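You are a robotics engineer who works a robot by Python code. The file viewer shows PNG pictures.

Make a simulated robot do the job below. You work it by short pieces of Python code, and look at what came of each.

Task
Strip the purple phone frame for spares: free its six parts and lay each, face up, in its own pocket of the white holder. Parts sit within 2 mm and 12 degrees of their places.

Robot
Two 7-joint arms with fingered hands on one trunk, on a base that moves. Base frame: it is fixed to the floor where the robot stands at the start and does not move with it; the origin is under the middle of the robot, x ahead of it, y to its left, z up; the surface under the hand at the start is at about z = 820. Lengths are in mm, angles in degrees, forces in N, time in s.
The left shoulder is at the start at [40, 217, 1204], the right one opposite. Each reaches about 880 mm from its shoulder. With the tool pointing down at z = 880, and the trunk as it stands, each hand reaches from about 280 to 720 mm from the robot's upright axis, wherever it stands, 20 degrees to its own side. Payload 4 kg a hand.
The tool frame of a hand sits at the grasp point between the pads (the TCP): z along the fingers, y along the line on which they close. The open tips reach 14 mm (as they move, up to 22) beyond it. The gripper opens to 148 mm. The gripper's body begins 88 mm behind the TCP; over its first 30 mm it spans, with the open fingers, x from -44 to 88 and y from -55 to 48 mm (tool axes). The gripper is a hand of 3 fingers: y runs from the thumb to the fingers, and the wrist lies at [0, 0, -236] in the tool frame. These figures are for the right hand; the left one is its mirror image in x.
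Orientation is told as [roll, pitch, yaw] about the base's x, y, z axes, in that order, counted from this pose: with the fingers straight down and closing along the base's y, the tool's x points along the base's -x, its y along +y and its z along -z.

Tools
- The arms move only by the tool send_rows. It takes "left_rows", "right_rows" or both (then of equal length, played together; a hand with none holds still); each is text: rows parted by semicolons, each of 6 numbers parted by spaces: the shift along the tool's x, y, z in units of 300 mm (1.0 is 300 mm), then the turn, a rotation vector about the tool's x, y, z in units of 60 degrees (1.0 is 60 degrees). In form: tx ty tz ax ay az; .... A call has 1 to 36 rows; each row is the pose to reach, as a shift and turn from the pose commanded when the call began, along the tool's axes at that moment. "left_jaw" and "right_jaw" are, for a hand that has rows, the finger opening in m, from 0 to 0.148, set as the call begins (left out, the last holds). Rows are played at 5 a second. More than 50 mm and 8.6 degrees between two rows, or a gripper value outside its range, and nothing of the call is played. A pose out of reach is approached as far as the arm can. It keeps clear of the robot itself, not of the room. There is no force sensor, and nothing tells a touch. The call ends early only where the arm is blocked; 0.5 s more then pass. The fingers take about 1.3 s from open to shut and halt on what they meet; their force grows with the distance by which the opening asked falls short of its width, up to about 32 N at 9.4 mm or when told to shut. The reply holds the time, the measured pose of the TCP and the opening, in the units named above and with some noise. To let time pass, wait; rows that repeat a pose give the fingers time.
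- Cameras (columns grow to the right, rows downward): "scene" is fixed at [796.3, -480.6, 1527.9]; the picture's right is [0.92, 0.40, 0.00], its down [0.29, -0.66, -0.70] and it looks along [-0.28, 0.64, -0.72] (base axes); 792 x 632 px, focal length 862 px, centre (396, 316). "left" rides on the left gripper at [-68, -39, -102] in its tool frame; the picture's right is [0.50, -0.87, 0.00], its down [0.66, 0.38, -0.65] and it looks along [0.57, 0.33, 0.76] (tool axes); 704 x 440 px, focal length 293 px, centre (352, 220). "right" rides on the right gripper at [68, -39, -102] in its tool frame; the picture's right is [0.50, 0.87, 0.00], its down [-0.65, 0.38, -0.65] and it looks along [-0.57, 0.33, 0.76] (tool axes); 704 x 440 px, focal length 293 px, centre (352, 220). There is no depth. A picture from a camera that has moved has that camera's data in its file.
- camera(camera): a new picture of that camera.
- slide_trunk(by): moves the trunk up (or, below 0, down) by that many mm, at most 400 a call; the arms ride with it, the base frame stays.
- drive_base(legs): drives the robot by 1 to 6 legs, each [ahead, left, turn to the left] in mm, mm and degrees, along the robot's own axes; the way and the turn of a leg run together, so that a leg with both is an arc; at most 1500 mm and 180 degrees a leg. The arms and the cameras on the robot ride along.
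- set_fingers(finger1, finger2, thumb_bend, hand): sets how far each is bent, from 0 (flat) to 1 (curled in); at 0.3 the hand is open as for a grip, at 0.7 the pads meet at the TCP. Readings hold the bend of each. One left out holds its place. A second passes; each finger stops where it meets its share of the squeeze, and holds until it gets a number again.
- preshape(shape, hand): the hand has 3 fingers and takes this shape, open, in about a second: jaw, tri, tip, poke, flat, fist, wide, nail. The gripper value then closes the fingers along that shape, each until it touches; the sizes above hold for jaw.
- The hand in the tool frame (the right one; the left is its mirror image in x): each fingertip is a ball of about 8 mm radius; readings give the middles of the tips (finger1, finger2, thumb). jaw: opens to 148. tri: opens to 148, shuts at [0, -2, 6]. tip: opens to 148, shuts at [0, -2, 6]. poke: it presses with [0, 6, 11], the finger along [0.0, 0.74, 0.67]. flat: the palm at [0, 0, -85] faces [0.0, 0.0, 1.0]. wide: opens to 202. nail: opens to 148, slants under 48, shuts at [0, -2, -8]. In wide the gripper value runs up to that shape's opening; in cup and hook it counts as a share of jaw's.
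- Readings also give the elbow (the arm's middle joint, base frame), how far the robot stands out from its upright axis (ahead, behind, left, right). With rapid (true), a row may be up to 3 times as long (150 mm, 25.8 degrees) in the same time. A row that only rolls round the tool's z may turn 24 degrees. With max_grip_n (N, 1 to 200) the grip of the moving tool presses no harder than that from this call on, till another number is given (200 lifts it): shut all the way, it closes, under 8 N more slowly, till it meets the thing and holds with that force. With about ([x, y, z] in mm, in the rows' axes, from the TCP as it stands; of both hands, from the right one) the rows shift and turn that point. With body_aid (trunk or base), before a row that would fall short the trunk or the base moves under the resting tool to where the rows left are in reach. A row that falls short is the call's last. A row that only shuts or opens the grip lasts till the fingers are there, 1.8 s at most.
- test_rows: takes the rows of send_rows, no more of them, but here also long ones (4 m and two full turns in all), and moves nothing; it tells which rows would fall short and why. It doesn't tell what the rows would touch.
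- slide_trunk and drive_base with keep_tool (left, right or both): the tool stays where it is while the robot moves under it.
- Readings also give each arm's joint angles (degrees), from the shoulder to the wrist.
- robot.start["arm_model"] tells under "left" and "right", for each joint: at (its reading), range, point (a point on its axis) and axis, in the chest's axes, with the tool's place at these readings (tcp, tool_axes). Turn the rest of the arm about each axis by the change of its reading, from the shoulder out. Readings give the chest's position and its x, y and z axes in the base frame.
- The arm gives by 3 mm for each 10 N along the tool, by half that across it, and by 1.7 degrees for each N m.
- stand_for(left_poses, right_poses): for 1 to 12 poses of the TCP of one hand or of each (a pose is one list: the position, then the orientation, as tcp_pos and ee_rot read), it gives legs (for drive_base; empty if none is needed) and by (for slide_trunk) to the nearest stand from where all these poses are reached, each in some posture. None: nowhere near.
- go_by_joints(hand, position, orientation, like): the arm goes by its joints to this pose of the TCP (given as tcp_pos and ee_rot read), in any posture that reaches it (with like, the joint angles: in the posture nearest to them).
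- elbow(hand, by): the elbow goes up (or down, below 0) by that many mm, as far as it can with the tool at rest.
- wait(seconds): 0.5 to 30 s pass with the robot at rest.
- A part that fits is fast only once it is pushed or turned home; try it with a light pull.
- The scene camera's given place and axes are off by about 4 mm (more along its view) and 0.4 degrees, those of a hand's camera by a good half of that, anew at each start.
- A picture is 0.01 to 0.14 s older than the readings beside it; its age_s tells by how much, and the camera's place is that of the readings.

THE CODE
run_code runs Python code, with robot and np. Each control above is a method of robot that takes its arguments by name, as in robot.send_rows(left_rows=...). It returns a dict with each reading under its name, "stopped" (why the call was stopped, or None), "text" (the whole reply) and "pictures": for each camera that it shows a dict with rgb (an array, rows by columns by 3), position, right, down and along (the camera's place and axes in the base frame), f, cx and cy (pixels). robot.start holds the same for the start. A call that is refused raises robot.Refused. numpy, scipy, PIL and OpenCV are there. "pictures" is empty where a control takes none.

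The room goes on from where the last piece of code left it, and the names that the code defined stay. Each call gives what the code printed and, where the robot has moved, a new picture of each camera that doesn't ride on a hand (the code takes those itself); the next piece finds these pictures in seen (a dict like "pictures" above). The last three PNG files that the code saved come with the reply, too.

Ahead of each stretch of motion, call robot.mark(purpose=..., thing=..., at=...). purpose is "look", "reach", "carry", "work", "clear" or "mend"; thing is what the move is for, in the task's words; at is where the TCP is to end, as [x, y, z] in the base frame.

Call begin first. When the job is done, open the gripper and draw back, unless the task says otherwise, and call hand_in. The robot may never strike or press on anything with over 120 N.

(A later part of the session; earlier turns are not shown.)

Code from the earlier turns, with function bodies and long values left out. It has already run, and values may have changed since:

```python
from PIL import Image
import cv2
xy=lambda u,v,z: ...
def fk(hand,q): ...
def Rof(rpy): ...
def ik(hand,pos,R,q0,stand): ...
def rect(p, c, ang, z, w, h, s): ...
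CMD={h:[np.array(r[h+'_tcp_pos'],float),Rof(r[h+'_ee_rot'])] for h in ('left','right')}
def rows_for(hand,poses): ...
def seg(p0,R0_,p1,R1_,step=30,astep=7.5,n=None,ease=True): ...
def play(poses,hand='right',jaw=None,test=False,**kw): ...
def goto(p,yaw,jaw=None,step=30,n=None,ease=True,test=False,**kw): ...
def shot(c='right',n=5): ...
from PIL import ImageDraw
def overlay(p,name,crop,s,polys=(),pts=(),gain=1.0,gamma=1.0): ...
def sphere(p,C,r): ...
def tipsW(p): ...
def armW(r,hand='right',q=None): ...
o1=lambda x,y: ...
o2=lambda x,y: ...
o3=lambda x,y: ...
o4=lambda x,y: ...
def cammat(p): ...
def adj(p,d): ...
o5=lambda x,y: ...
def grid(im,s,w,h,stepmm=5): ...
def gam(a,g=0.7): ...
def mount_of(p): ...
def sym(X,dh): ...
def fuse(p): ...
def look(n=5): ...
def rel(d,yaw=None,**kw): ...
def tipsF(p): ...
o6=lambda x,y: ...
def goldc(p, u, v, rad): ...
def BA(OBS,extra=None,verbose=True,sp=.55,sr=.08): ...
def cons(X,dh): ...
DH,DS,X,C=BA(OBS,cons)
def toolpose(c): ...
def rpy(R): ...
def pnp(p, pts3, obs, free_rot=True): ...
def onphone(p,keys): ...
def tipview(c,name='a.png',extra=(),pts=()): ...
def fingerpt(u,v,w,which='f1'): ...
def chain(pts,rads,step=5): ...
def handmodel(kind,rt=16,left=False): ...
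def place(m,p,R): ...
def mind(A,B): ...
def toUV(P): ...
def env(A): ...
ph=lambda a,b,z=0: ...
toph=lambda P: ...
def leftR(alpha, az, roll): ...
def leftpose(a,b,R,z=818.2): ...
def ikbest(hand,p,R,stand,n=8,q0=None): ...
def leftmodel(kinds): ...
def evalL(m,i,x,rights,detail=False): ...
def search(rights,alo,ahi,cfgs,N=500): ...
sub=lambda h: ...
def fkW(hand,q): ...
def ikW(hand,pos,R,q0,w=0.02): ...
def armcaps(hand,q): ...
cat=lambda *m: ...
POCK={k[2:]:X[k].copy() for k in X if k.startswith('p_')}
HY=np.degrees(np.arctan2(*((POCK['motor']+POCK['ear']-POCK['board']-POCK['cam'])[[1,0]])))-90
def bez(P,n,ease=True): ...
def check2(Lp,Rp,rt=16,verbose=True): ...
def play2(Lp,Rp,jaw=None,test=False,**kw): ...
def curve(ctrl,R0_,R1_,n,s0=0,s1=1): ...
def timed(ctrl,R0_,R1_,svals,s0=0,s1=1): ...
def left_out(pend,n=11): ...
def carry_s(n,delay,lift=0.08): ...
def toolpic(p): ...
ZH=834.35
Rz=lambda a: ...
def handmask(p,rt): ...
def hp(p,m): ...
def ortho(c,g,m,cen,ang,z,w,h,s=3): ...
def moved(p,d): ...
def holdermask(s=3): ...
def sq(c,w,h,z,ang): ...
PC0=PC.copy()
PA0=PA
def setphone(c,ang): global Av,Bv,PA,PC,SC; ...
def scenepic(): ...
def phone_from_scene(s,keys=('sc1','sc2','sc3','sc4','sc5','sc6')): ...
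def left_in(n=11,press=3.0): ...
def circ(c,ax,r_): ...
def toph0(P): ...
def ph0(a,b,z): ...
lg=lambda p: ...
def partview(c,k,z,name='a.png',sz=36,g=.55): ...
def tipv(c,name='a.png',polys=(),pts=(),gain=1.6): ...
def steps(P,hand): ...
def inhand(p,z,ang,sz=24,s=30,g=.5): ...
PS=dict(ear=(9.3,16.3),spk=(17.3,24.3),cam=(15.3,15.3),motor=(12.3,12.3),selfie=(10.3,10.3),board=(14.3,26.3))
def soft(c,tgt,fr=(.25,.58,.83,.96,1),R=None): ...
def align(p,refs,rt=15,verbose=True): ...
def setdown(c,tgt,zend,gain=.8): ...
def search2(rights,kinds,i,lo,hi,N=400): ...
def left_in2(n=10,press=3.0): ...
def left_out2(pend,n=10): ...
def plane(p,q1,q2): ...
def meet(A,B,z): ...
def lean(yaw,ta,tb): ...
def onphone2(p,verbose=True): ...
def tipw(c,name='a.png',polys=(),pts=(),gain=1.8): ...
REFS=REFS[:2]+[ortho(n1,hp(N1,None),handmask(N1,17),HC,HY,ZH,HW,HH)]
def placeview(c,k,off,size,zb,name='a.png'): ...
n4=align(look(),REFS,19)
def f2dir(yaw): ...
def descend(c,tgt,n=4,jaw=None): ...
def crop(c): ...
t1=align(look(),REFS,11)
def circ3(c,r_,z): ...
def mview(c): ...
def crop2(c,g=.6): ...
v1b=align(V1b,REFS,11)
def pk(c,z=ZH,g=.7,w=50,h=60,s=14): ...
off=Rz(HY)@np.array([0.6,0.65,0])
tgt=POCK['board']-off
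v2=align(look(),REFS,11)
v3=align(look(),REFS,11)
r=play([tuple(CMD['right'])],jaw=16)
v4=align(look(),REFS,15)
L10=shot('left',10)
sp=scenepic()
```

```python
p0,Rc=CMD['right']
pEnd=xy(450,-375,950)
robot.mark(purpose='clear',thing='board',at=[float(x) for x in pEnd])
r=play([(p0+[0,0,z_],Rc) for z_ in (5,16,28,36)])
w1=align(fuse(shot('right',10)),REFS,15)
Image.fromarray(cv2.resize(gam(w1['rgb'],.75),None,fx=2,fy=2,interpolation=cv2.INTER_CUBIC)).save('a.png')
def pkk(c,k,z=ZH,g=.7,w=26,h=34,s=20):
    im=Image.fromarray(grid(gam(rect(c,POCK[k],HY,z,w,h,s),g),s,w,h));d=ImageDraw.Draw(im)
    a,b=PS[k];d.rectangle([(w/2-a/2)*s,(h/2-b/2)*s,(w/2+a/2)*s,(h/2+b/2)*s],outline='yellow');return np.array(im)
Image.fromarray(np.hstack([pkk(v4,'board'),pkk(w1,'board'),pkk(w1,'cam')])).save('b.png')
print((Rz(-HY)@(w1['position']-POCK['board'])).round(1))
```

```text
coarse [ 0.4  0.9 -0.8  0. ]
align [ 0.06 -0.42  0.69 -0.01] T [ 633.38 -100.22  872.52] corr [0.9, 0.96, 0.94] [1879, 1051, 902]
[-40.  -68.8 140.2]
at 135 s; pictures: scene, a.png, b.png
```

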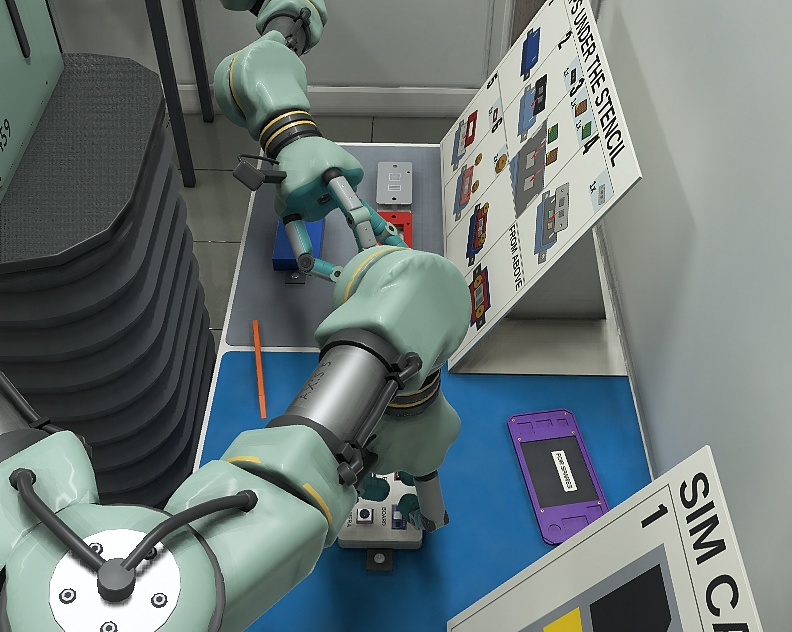

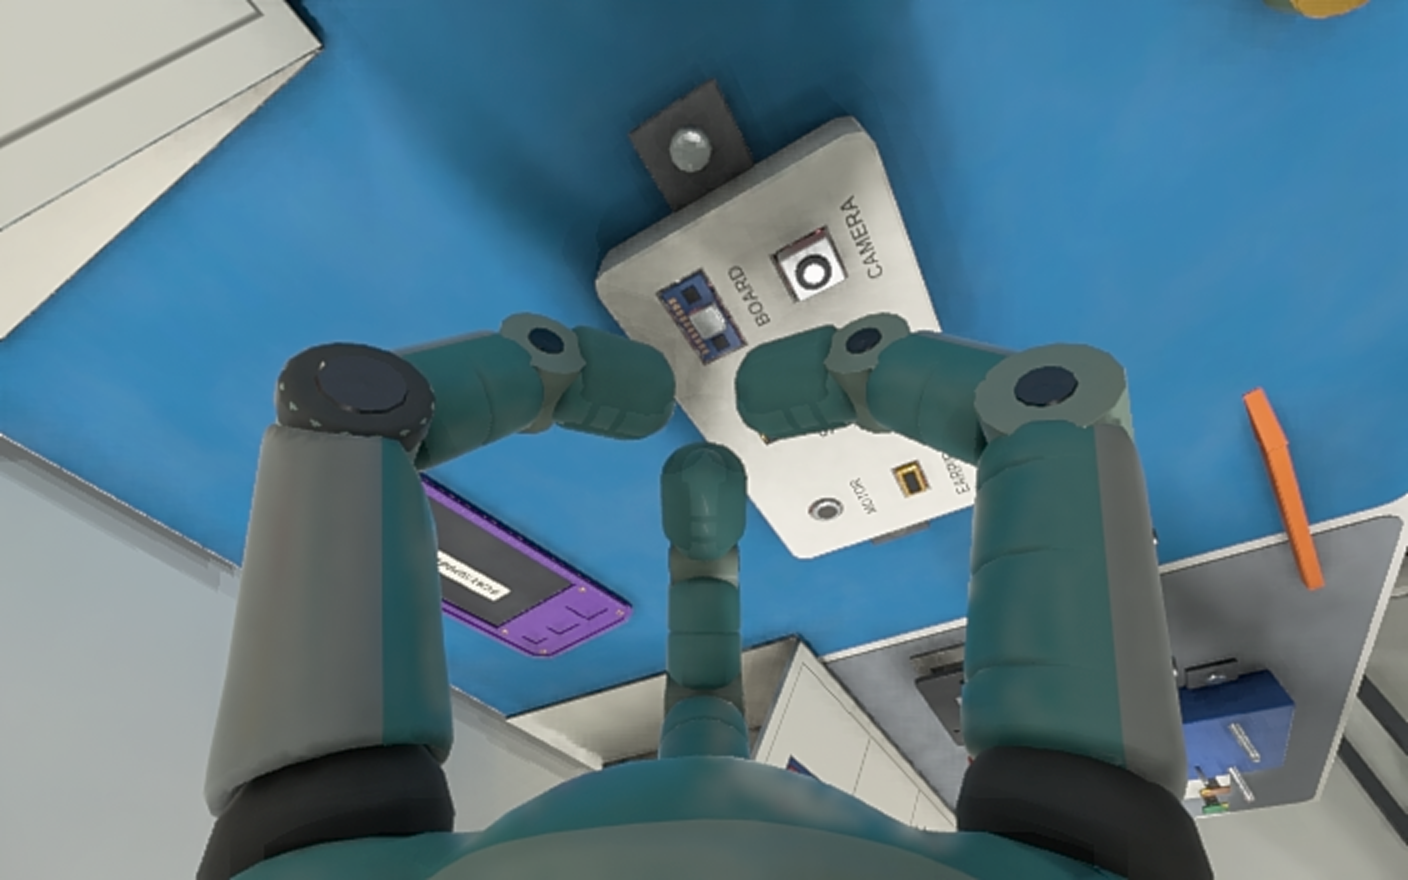

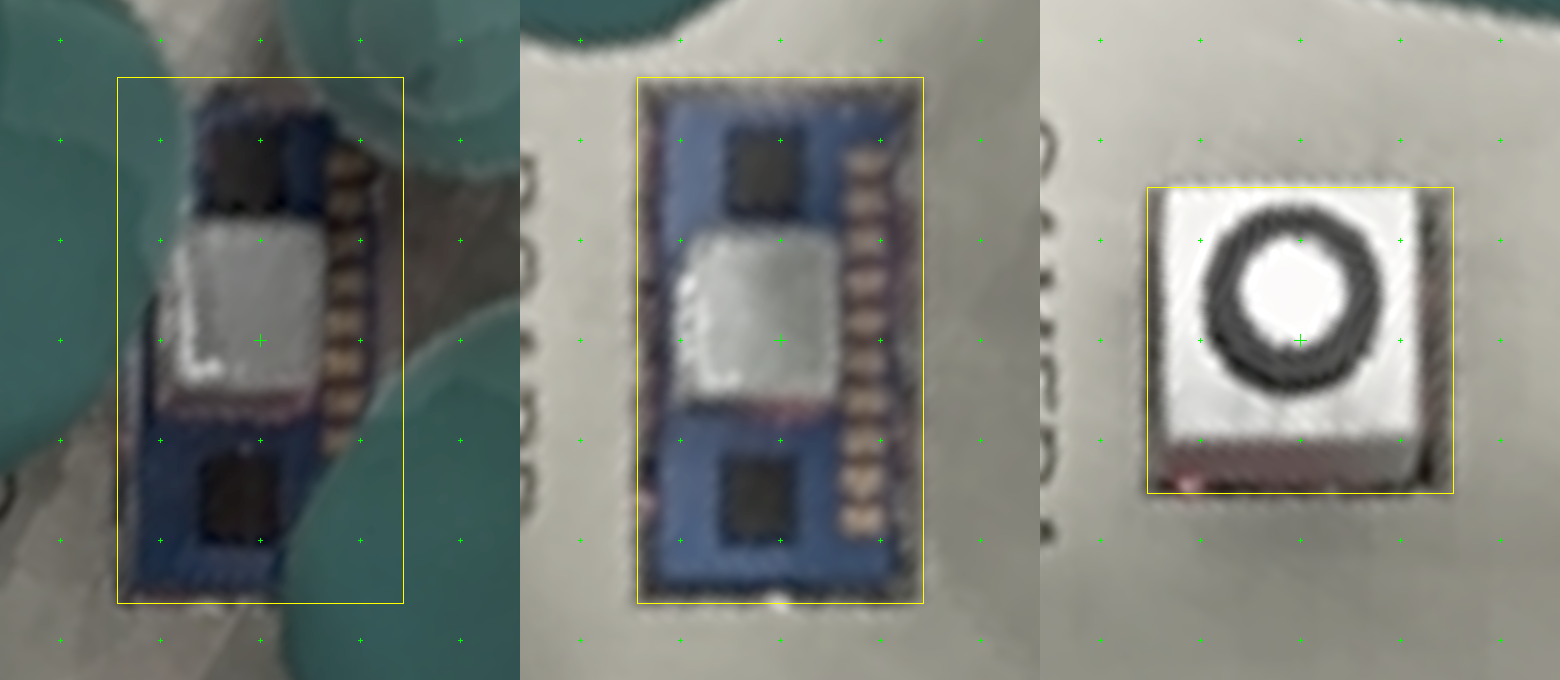

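```python
pl,Rl=CMD['left'];p0,Rc=CMD['right']
pLend=pl+xy(-35,25,35)
Rp=curve([p0,p0+[0,0,40],pEnd+xy(40,15,0),pEnd],Rc,Rc,9)
Lp=curve([pl,pl+xy(-10,8,15),pLend-xy(-10,8,8),pLend],Rl,Rl,9)
mo=handmodel('cone',left=True)
def openhand(left):
    P_=[];R_=[]
    for t_ in ([71,41],[-71,41],[0,-82]):
        e=np.array(t_)/np.hypot(*t_);p_,r_=chain([[*(e*a),b] for a,b in ((84,6),(78,-20),(66,-48),(39,-88))],[9,10,12,13]);P_+=p_;R_+=r_
    b_=handmodel('cone',left=left)
    return np.vstack([np.array(P_),b_[0]]),np.r_[R_,b_[1]]
for i in (0,2,5,8):
    A=place(openhand(True),*Lp[i]);B=place(sub(handmodel('nail',38)),*Rp[i])
    print(env(A),env(B),round(mind(A,B)))
print(steps(Rp,'right'),steps(Lp,'left'));o=check2(Lp,Rp,38)
print(play2(Lp,Rp,test=True))
```

```text
{'sL': 65, 'sR': 286, 'hold': 104, 'wall': 216, 'kit': 45} {'sL': 127, 'sR': 49, 'hold': 41, 'wall': 190, 'kit': 141} 113
{'sL': 76, 'sR': 296, 'hold': 117, 'wall': 223, 'kit': 53} {'sL': 143, 'sR': 68, 'hold': 68, 'wall': 203, 'kit': 155} 120
{'sL': 97, 'sR': 316, 'hold': 141, 'wall': 239, 'kit': 69} {'sL': 193, 'sR': 118, 'hold': 105, 'wall': 249, 'kit': 185} 139
{'sL': 110, 'sR': 330, 'hold': 156, 'wall': 250, 'kit': 77} {'sL': 227, 'sR': 152, 'hold': 115, 'wall': 285, 'kit': 200} 157
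(np.float64(20.8), np.float64(0.0)) (np.float64(8.3), np.float64(0.0))
[(128, 46, 49, 0), (129, 50, 56, 0), (130, 54, 68, 0), (133, 60, 83, 0), (138, 65, 100, 0), (144, 70, 118, 0), (152, 74, 133, 3), (158, 76, 145, 7), (163, 78, 152, 10)] q [ 52.  42. -77. 144.  34. -58. 126.] [  84.   64.  -87.  137. -130.  110.  100.]
left hand would fall short: row 7, 8, 9 (row 7: joint 4 at its end (1 is at the shoulder); short by 5.0 mm and 0.0 degrees; the last pose is in reach with the trunk moved by 50.0 mm; with body_aid the robot looks for a place from which the rows are in reach)
left fingertips at the last pose, as now bent (base frame): [[495.0, 62.0, 1006.0], [515.0, 130.0, 952.0], [483.0, 56.0, 990.0]]
right fingertips at the last pose, as now bent (base frame): [[544.0, -176.0, 959.0], [561.0, -154.0, 960.0], [572.0, -180.0, 960.0]]
at 135 s; pictures: scene
```

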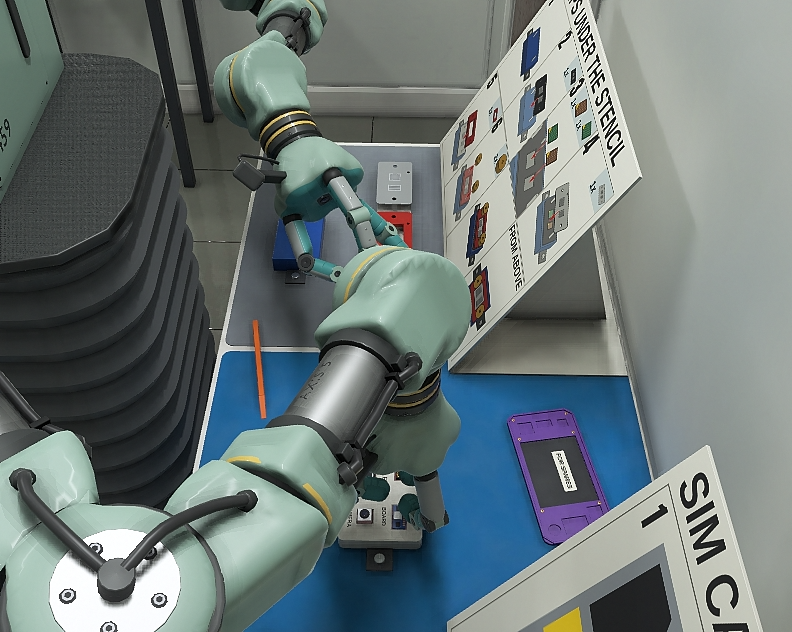

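```python
Lp=[tuple(CMD['left'])]*len(Rp)
print(play2(Lp,Rp,test=True))
robot.mark(purpose='clear',thing='white holder with the six parts',at=[float(x) for x in pEnd])
r=play2(Lp,Rp,jaw=80,left_jaw=0.148)
print(r['text'])
W2=fuse(shot('right',12));sp=scenepic();L11=shot('left',10)
Image.fromarray(cv2.resize(gam(W2['rgb'],.8),None,fx=2,fy=2,interpolation=cv2.INTER_CUBIC)).save('a.png')
def holderview(c,g=.9,s=7):
    ctr=POCK['selfie']+xy(-15,0,0)
    im=Image.fromarray(gam(rect(c,ctr,HY,ZH,80,140,s),g));d_=ImageDraw.Draw(im)
    return np.array(im)
Image.fromarray(np.hstack([holderview(sp),holderview(W2),holderview(L11)])).save('b.png')
s0_=C['S0']['rgb'].astype(np.uint8)
Image.fromarray(np.hstack([s0_,sp['rgb'].astype(np.uint8)])).save('c.png')
```

```text
every row is in reach
left fingertips at the last pose, as now bent (base frame): [[537.0, 52.0, 971.0], [557.0, 121.0, 917.0], [525.0, 47.0, 955.0]]
right fingertips at the last pose, as now bent (base frame): [[544.0, -176.0, 959.0], [561.0, -154.0, 960.0], [572.0, -180.0, 960.0]]
time_s: 137.6
left_tcp_pos: [528.2, 56.5, 961.5]
left_ee_rot: [46.7, -56.0, -86.9]
left_opening: 0.0
left_shape: poke
left_bend: [0.78, 0.78, 0.88]
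left_fingertips: [[-17.0, 10.7, -32.5], [16.7, 9.0, -31.8], [-0.3, -0.2, 6.5]]
left_joint angles: [56.2, 37.5, -85.7, 136.7, 25.1, -54.0, 131.7]
left_elbow: [228.2, 437.1, 1030.4]
right_tcp_pos: [558.4, -170.0, 952.7]
right_ee_rot: [-0.1, -0.5, 53.4]
right_opening: 80.2
right_shape: nail
right_bend: [0.49, 0.48, 0.48]
right_fingertips: [[41.6, 23.3, 4.5], [-42.6, 23.4, 5.7], [0.4, -48.4, 6.1]]
right_joint angles: [83.9, 63.8, -85.4, 138.4, -129.1, 111.3, 100.2]
right_elbow: [568.3, -447.9, 1183.2]
left joints allow a turn about the tool's z of: [360.0, -90.0]
right joints allow a turn about the tool's z of: [100.0, -290.0]
trunk travel left (down, up): [-375.0, 131.0]
robot x, y, heading: [141.8, -64.7, 25.2]
stands out: [440.0, 276.0, 479.0, 596.0]
chest position: [142.3, -65.0, 1201.2]
chest axes: [[0.9048, 0.4259, -0.0036], [-0.4259, 0.9048, 0.0008], [0.0036, 0.0008, 1.0]]
at 138 s; pictures: scene, a.png, b.png, c.png
```

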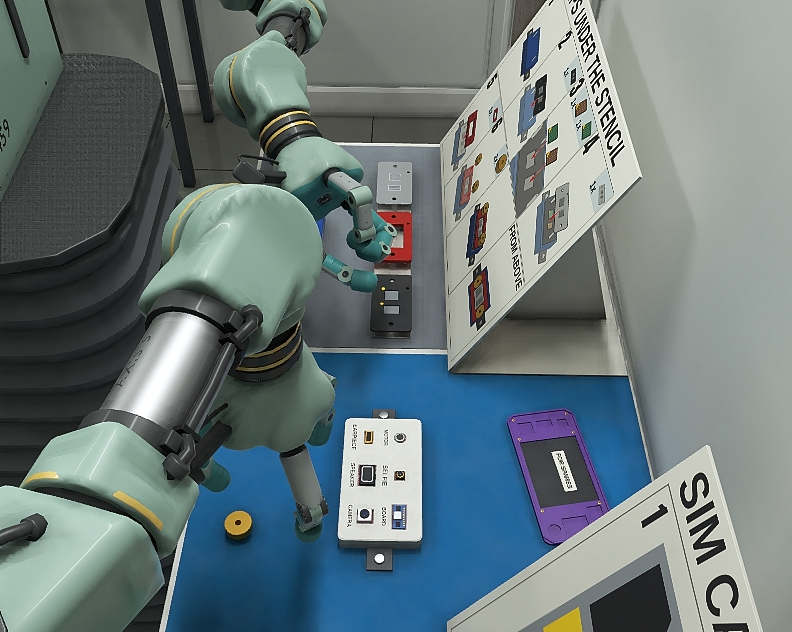

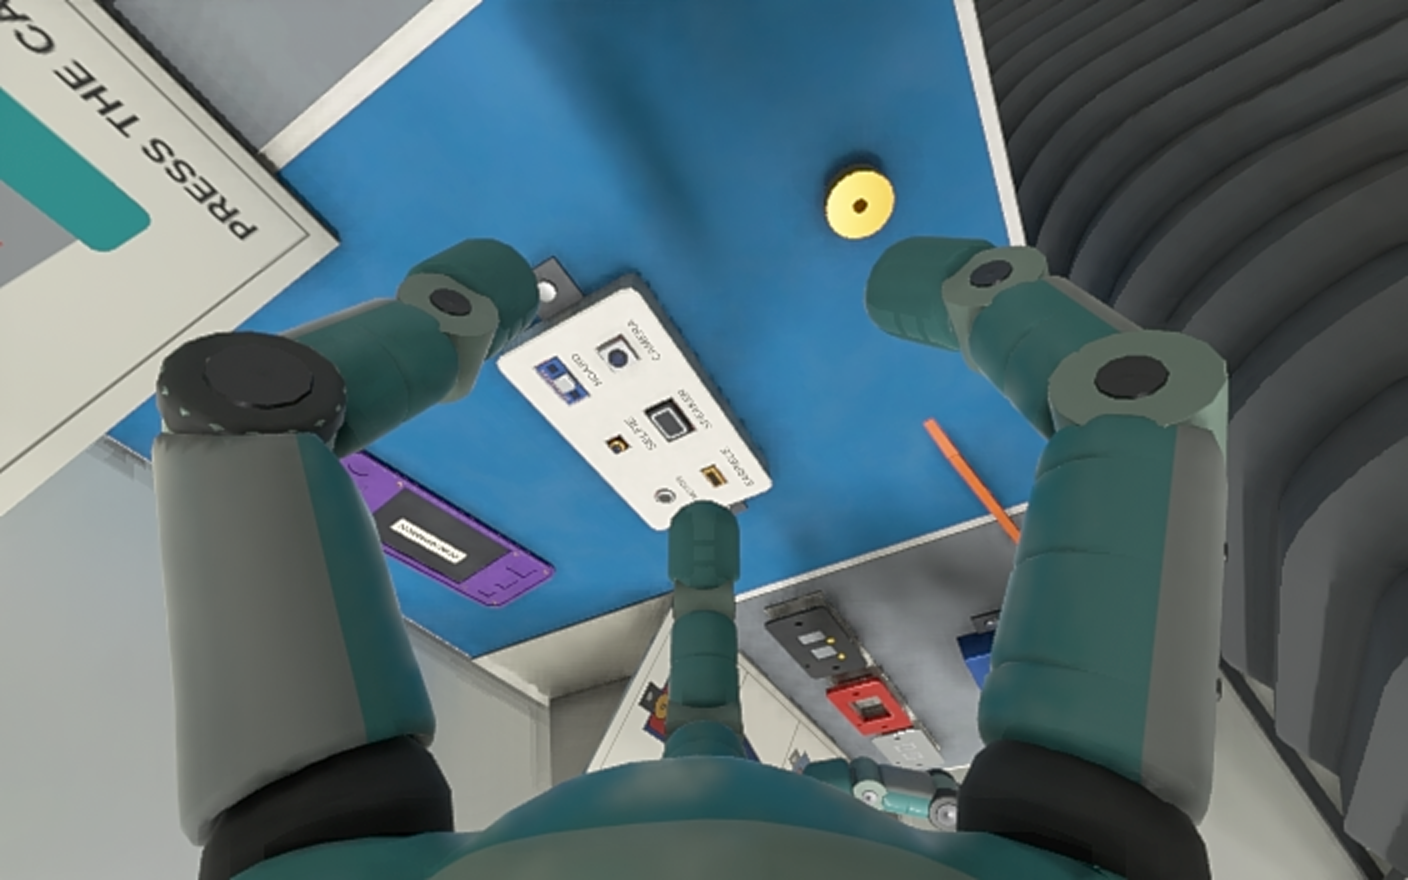

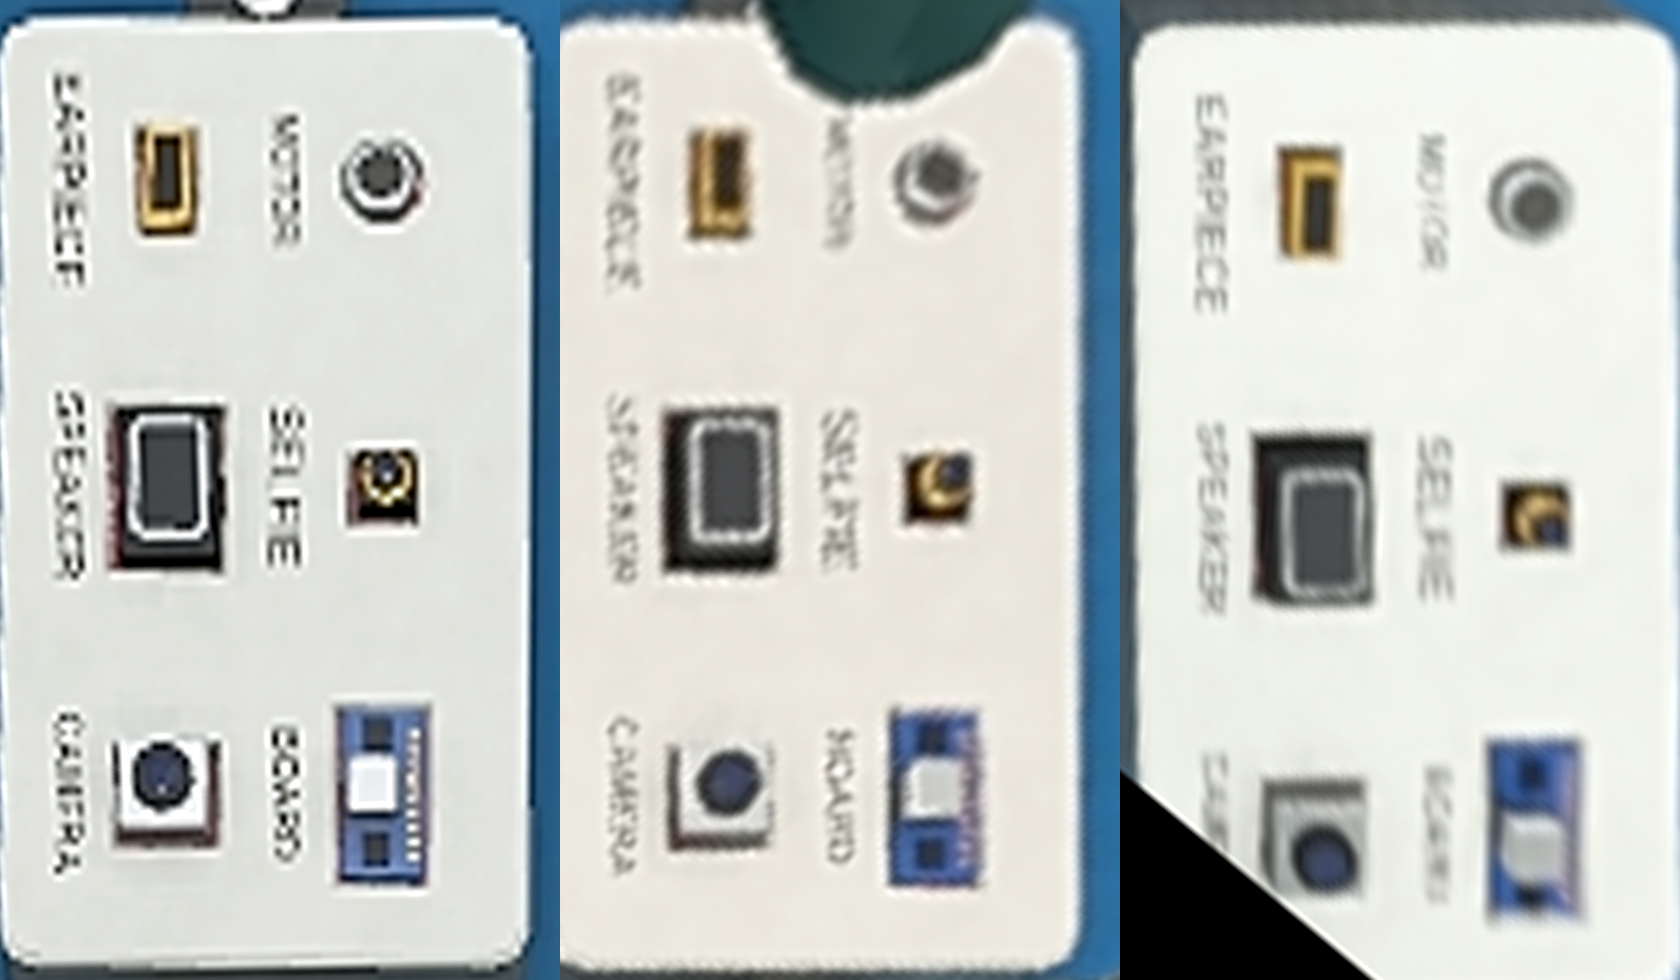

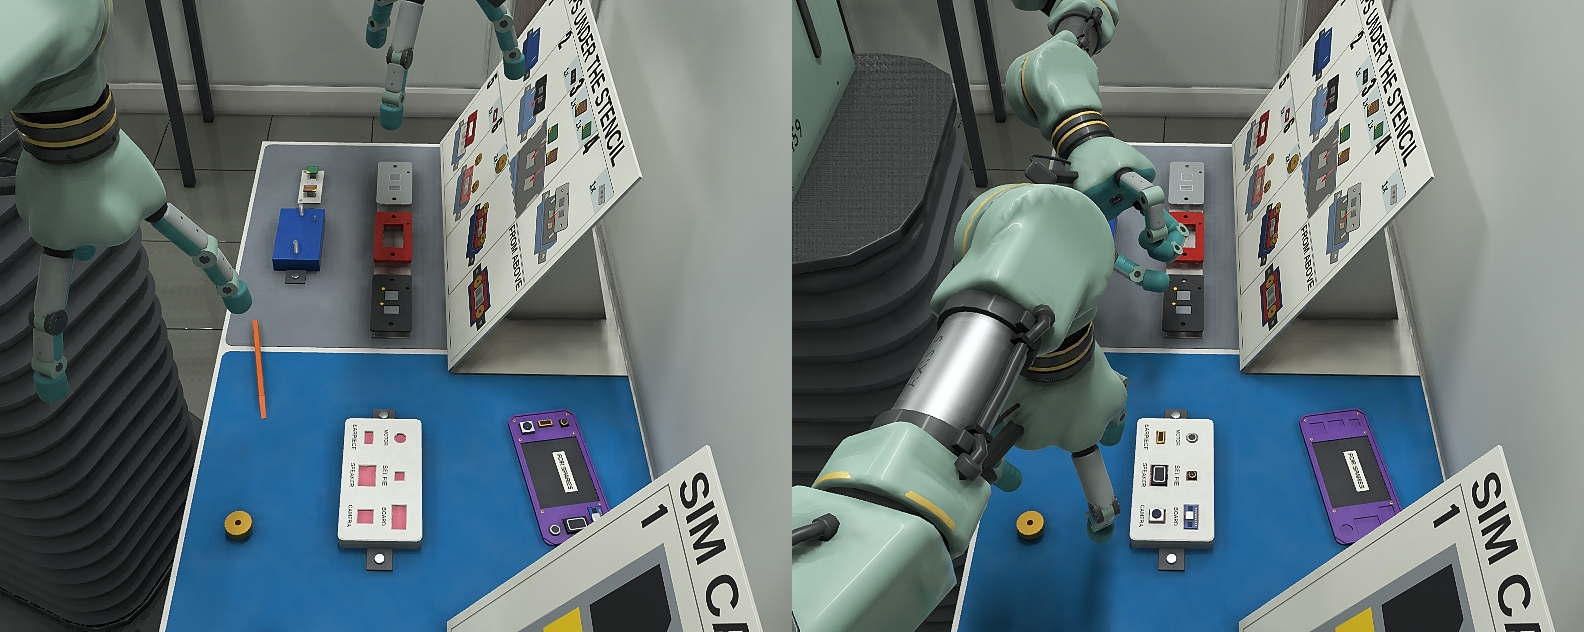

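```python
row1=[pkk(t1,'spk',836.2,.6),pkk(n4,'spk',836.2,.6),pkk(t1,'selfie',836.2,.6)]
row2=[pkk(w1,'ear',836.0,.7),pkk(n4,'ear',836.0,.7),pkk(w1,'motor',835.6,.7)]
Image.fromarray(np.vstack([np.hstack(row1),np.hstack(row2)])).save('a.png')
for c,k in ((t1,'spk'),(n4,'spk'),(t1,'selfie'),(w1,'ear'),(n4,'ear')): print(k,(Rz(-HY)@(c['position']-POCK[k])).round(0))
c_,a_=phone_from_scene(sp);print('frame moved by',(c_-PC0).round(1),round(a_-PA0,1))
```

```text
spk [ 44. -32. 126.]
spk [ 66. -34. 109.]
selfie [ 13. -32. 126.]
ear [  -9. -156.  140.]
ear [ 66. -78. 109.]
frame moved by [-0.8  0.6  0. ] 0.4
at 138 s; pictures: a.png
```

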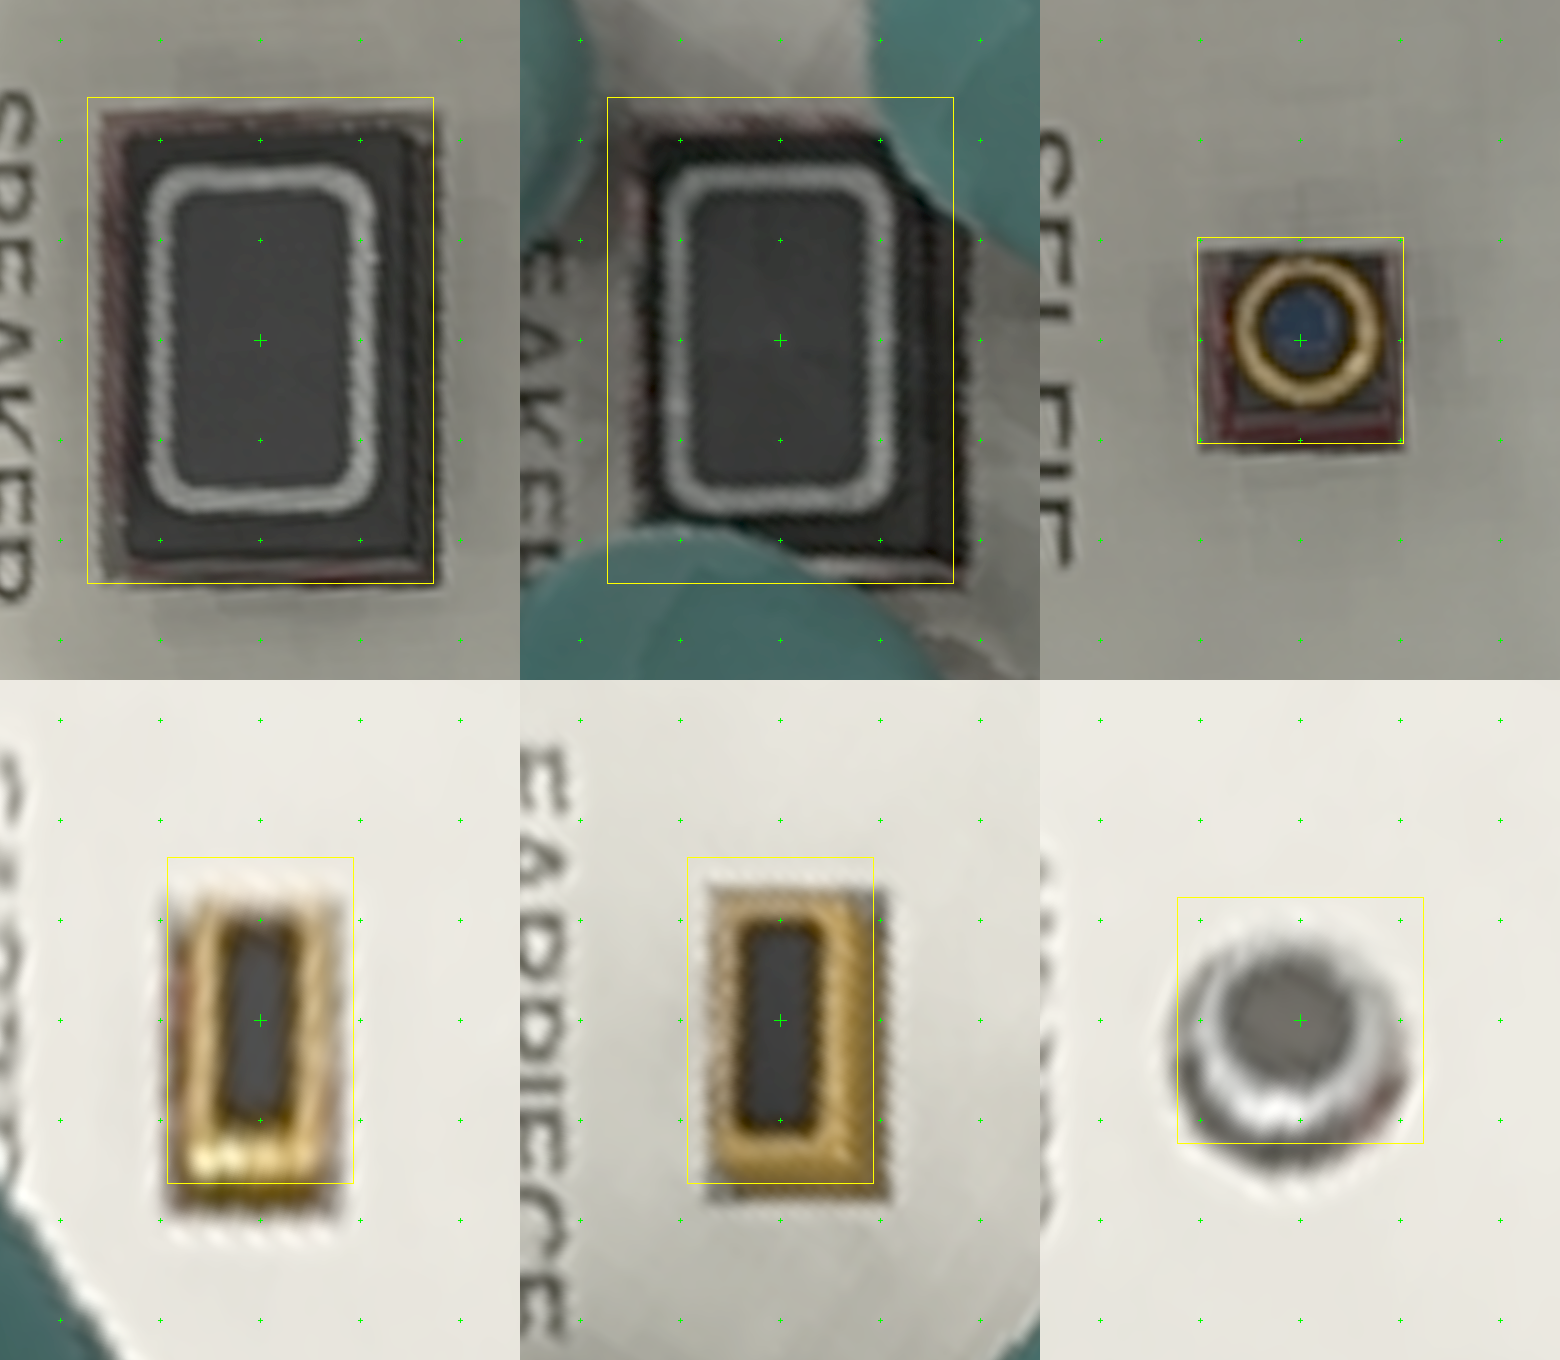

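```python
robot.mark(purpose='clear',thing='left hand, clear of the phone frame',at=[float(x) for x in CMD['left'][0]])
r=robot.preshape(shape='jaw',hand='left')
print(r['stopped'],r['left_shape'],r['left_opening'],r['right_opening'])
sp2=scenepic()
Image.fromarray(holderview(sp2)).save('a.png')
```

```text
None jaw 145.8 80.2
at 138 s; pictures: scene, a.png
```

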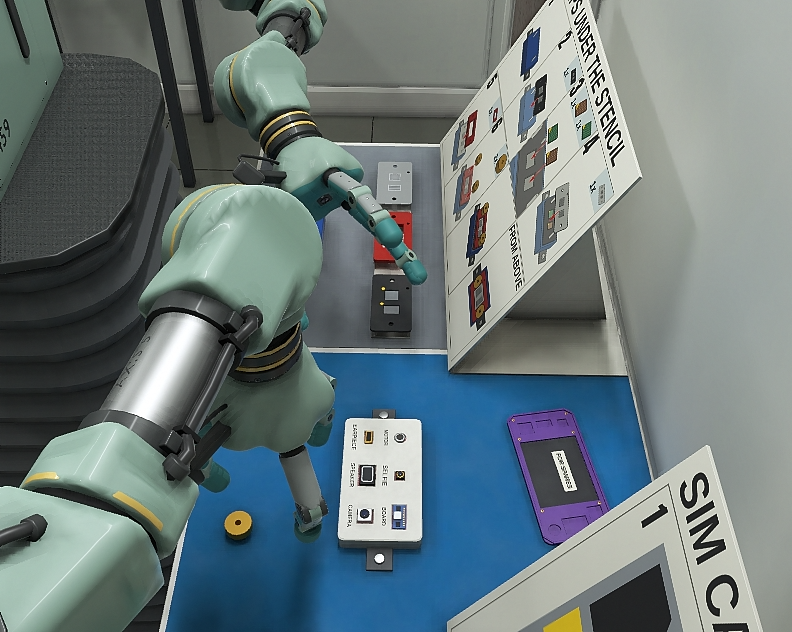

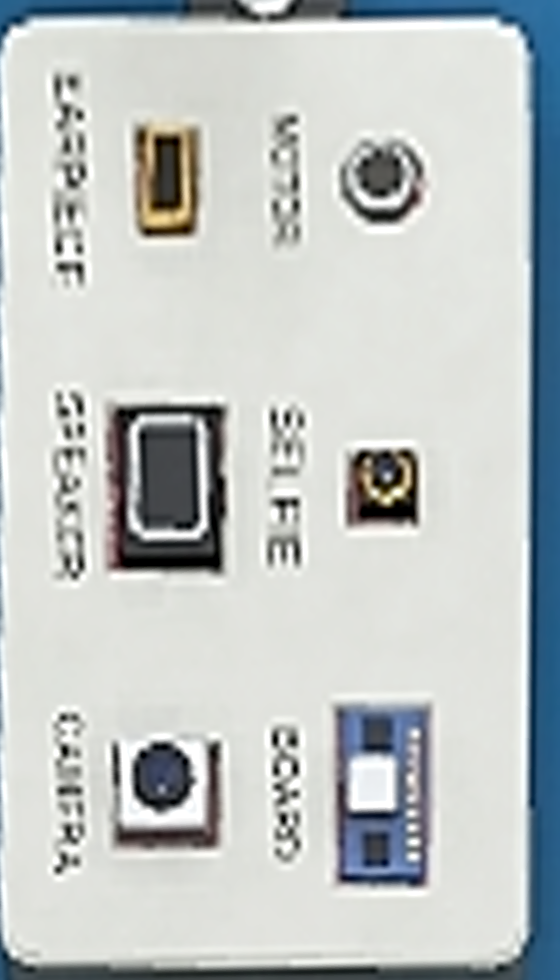

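Request:
hand_in()

```text
Handed in.
```

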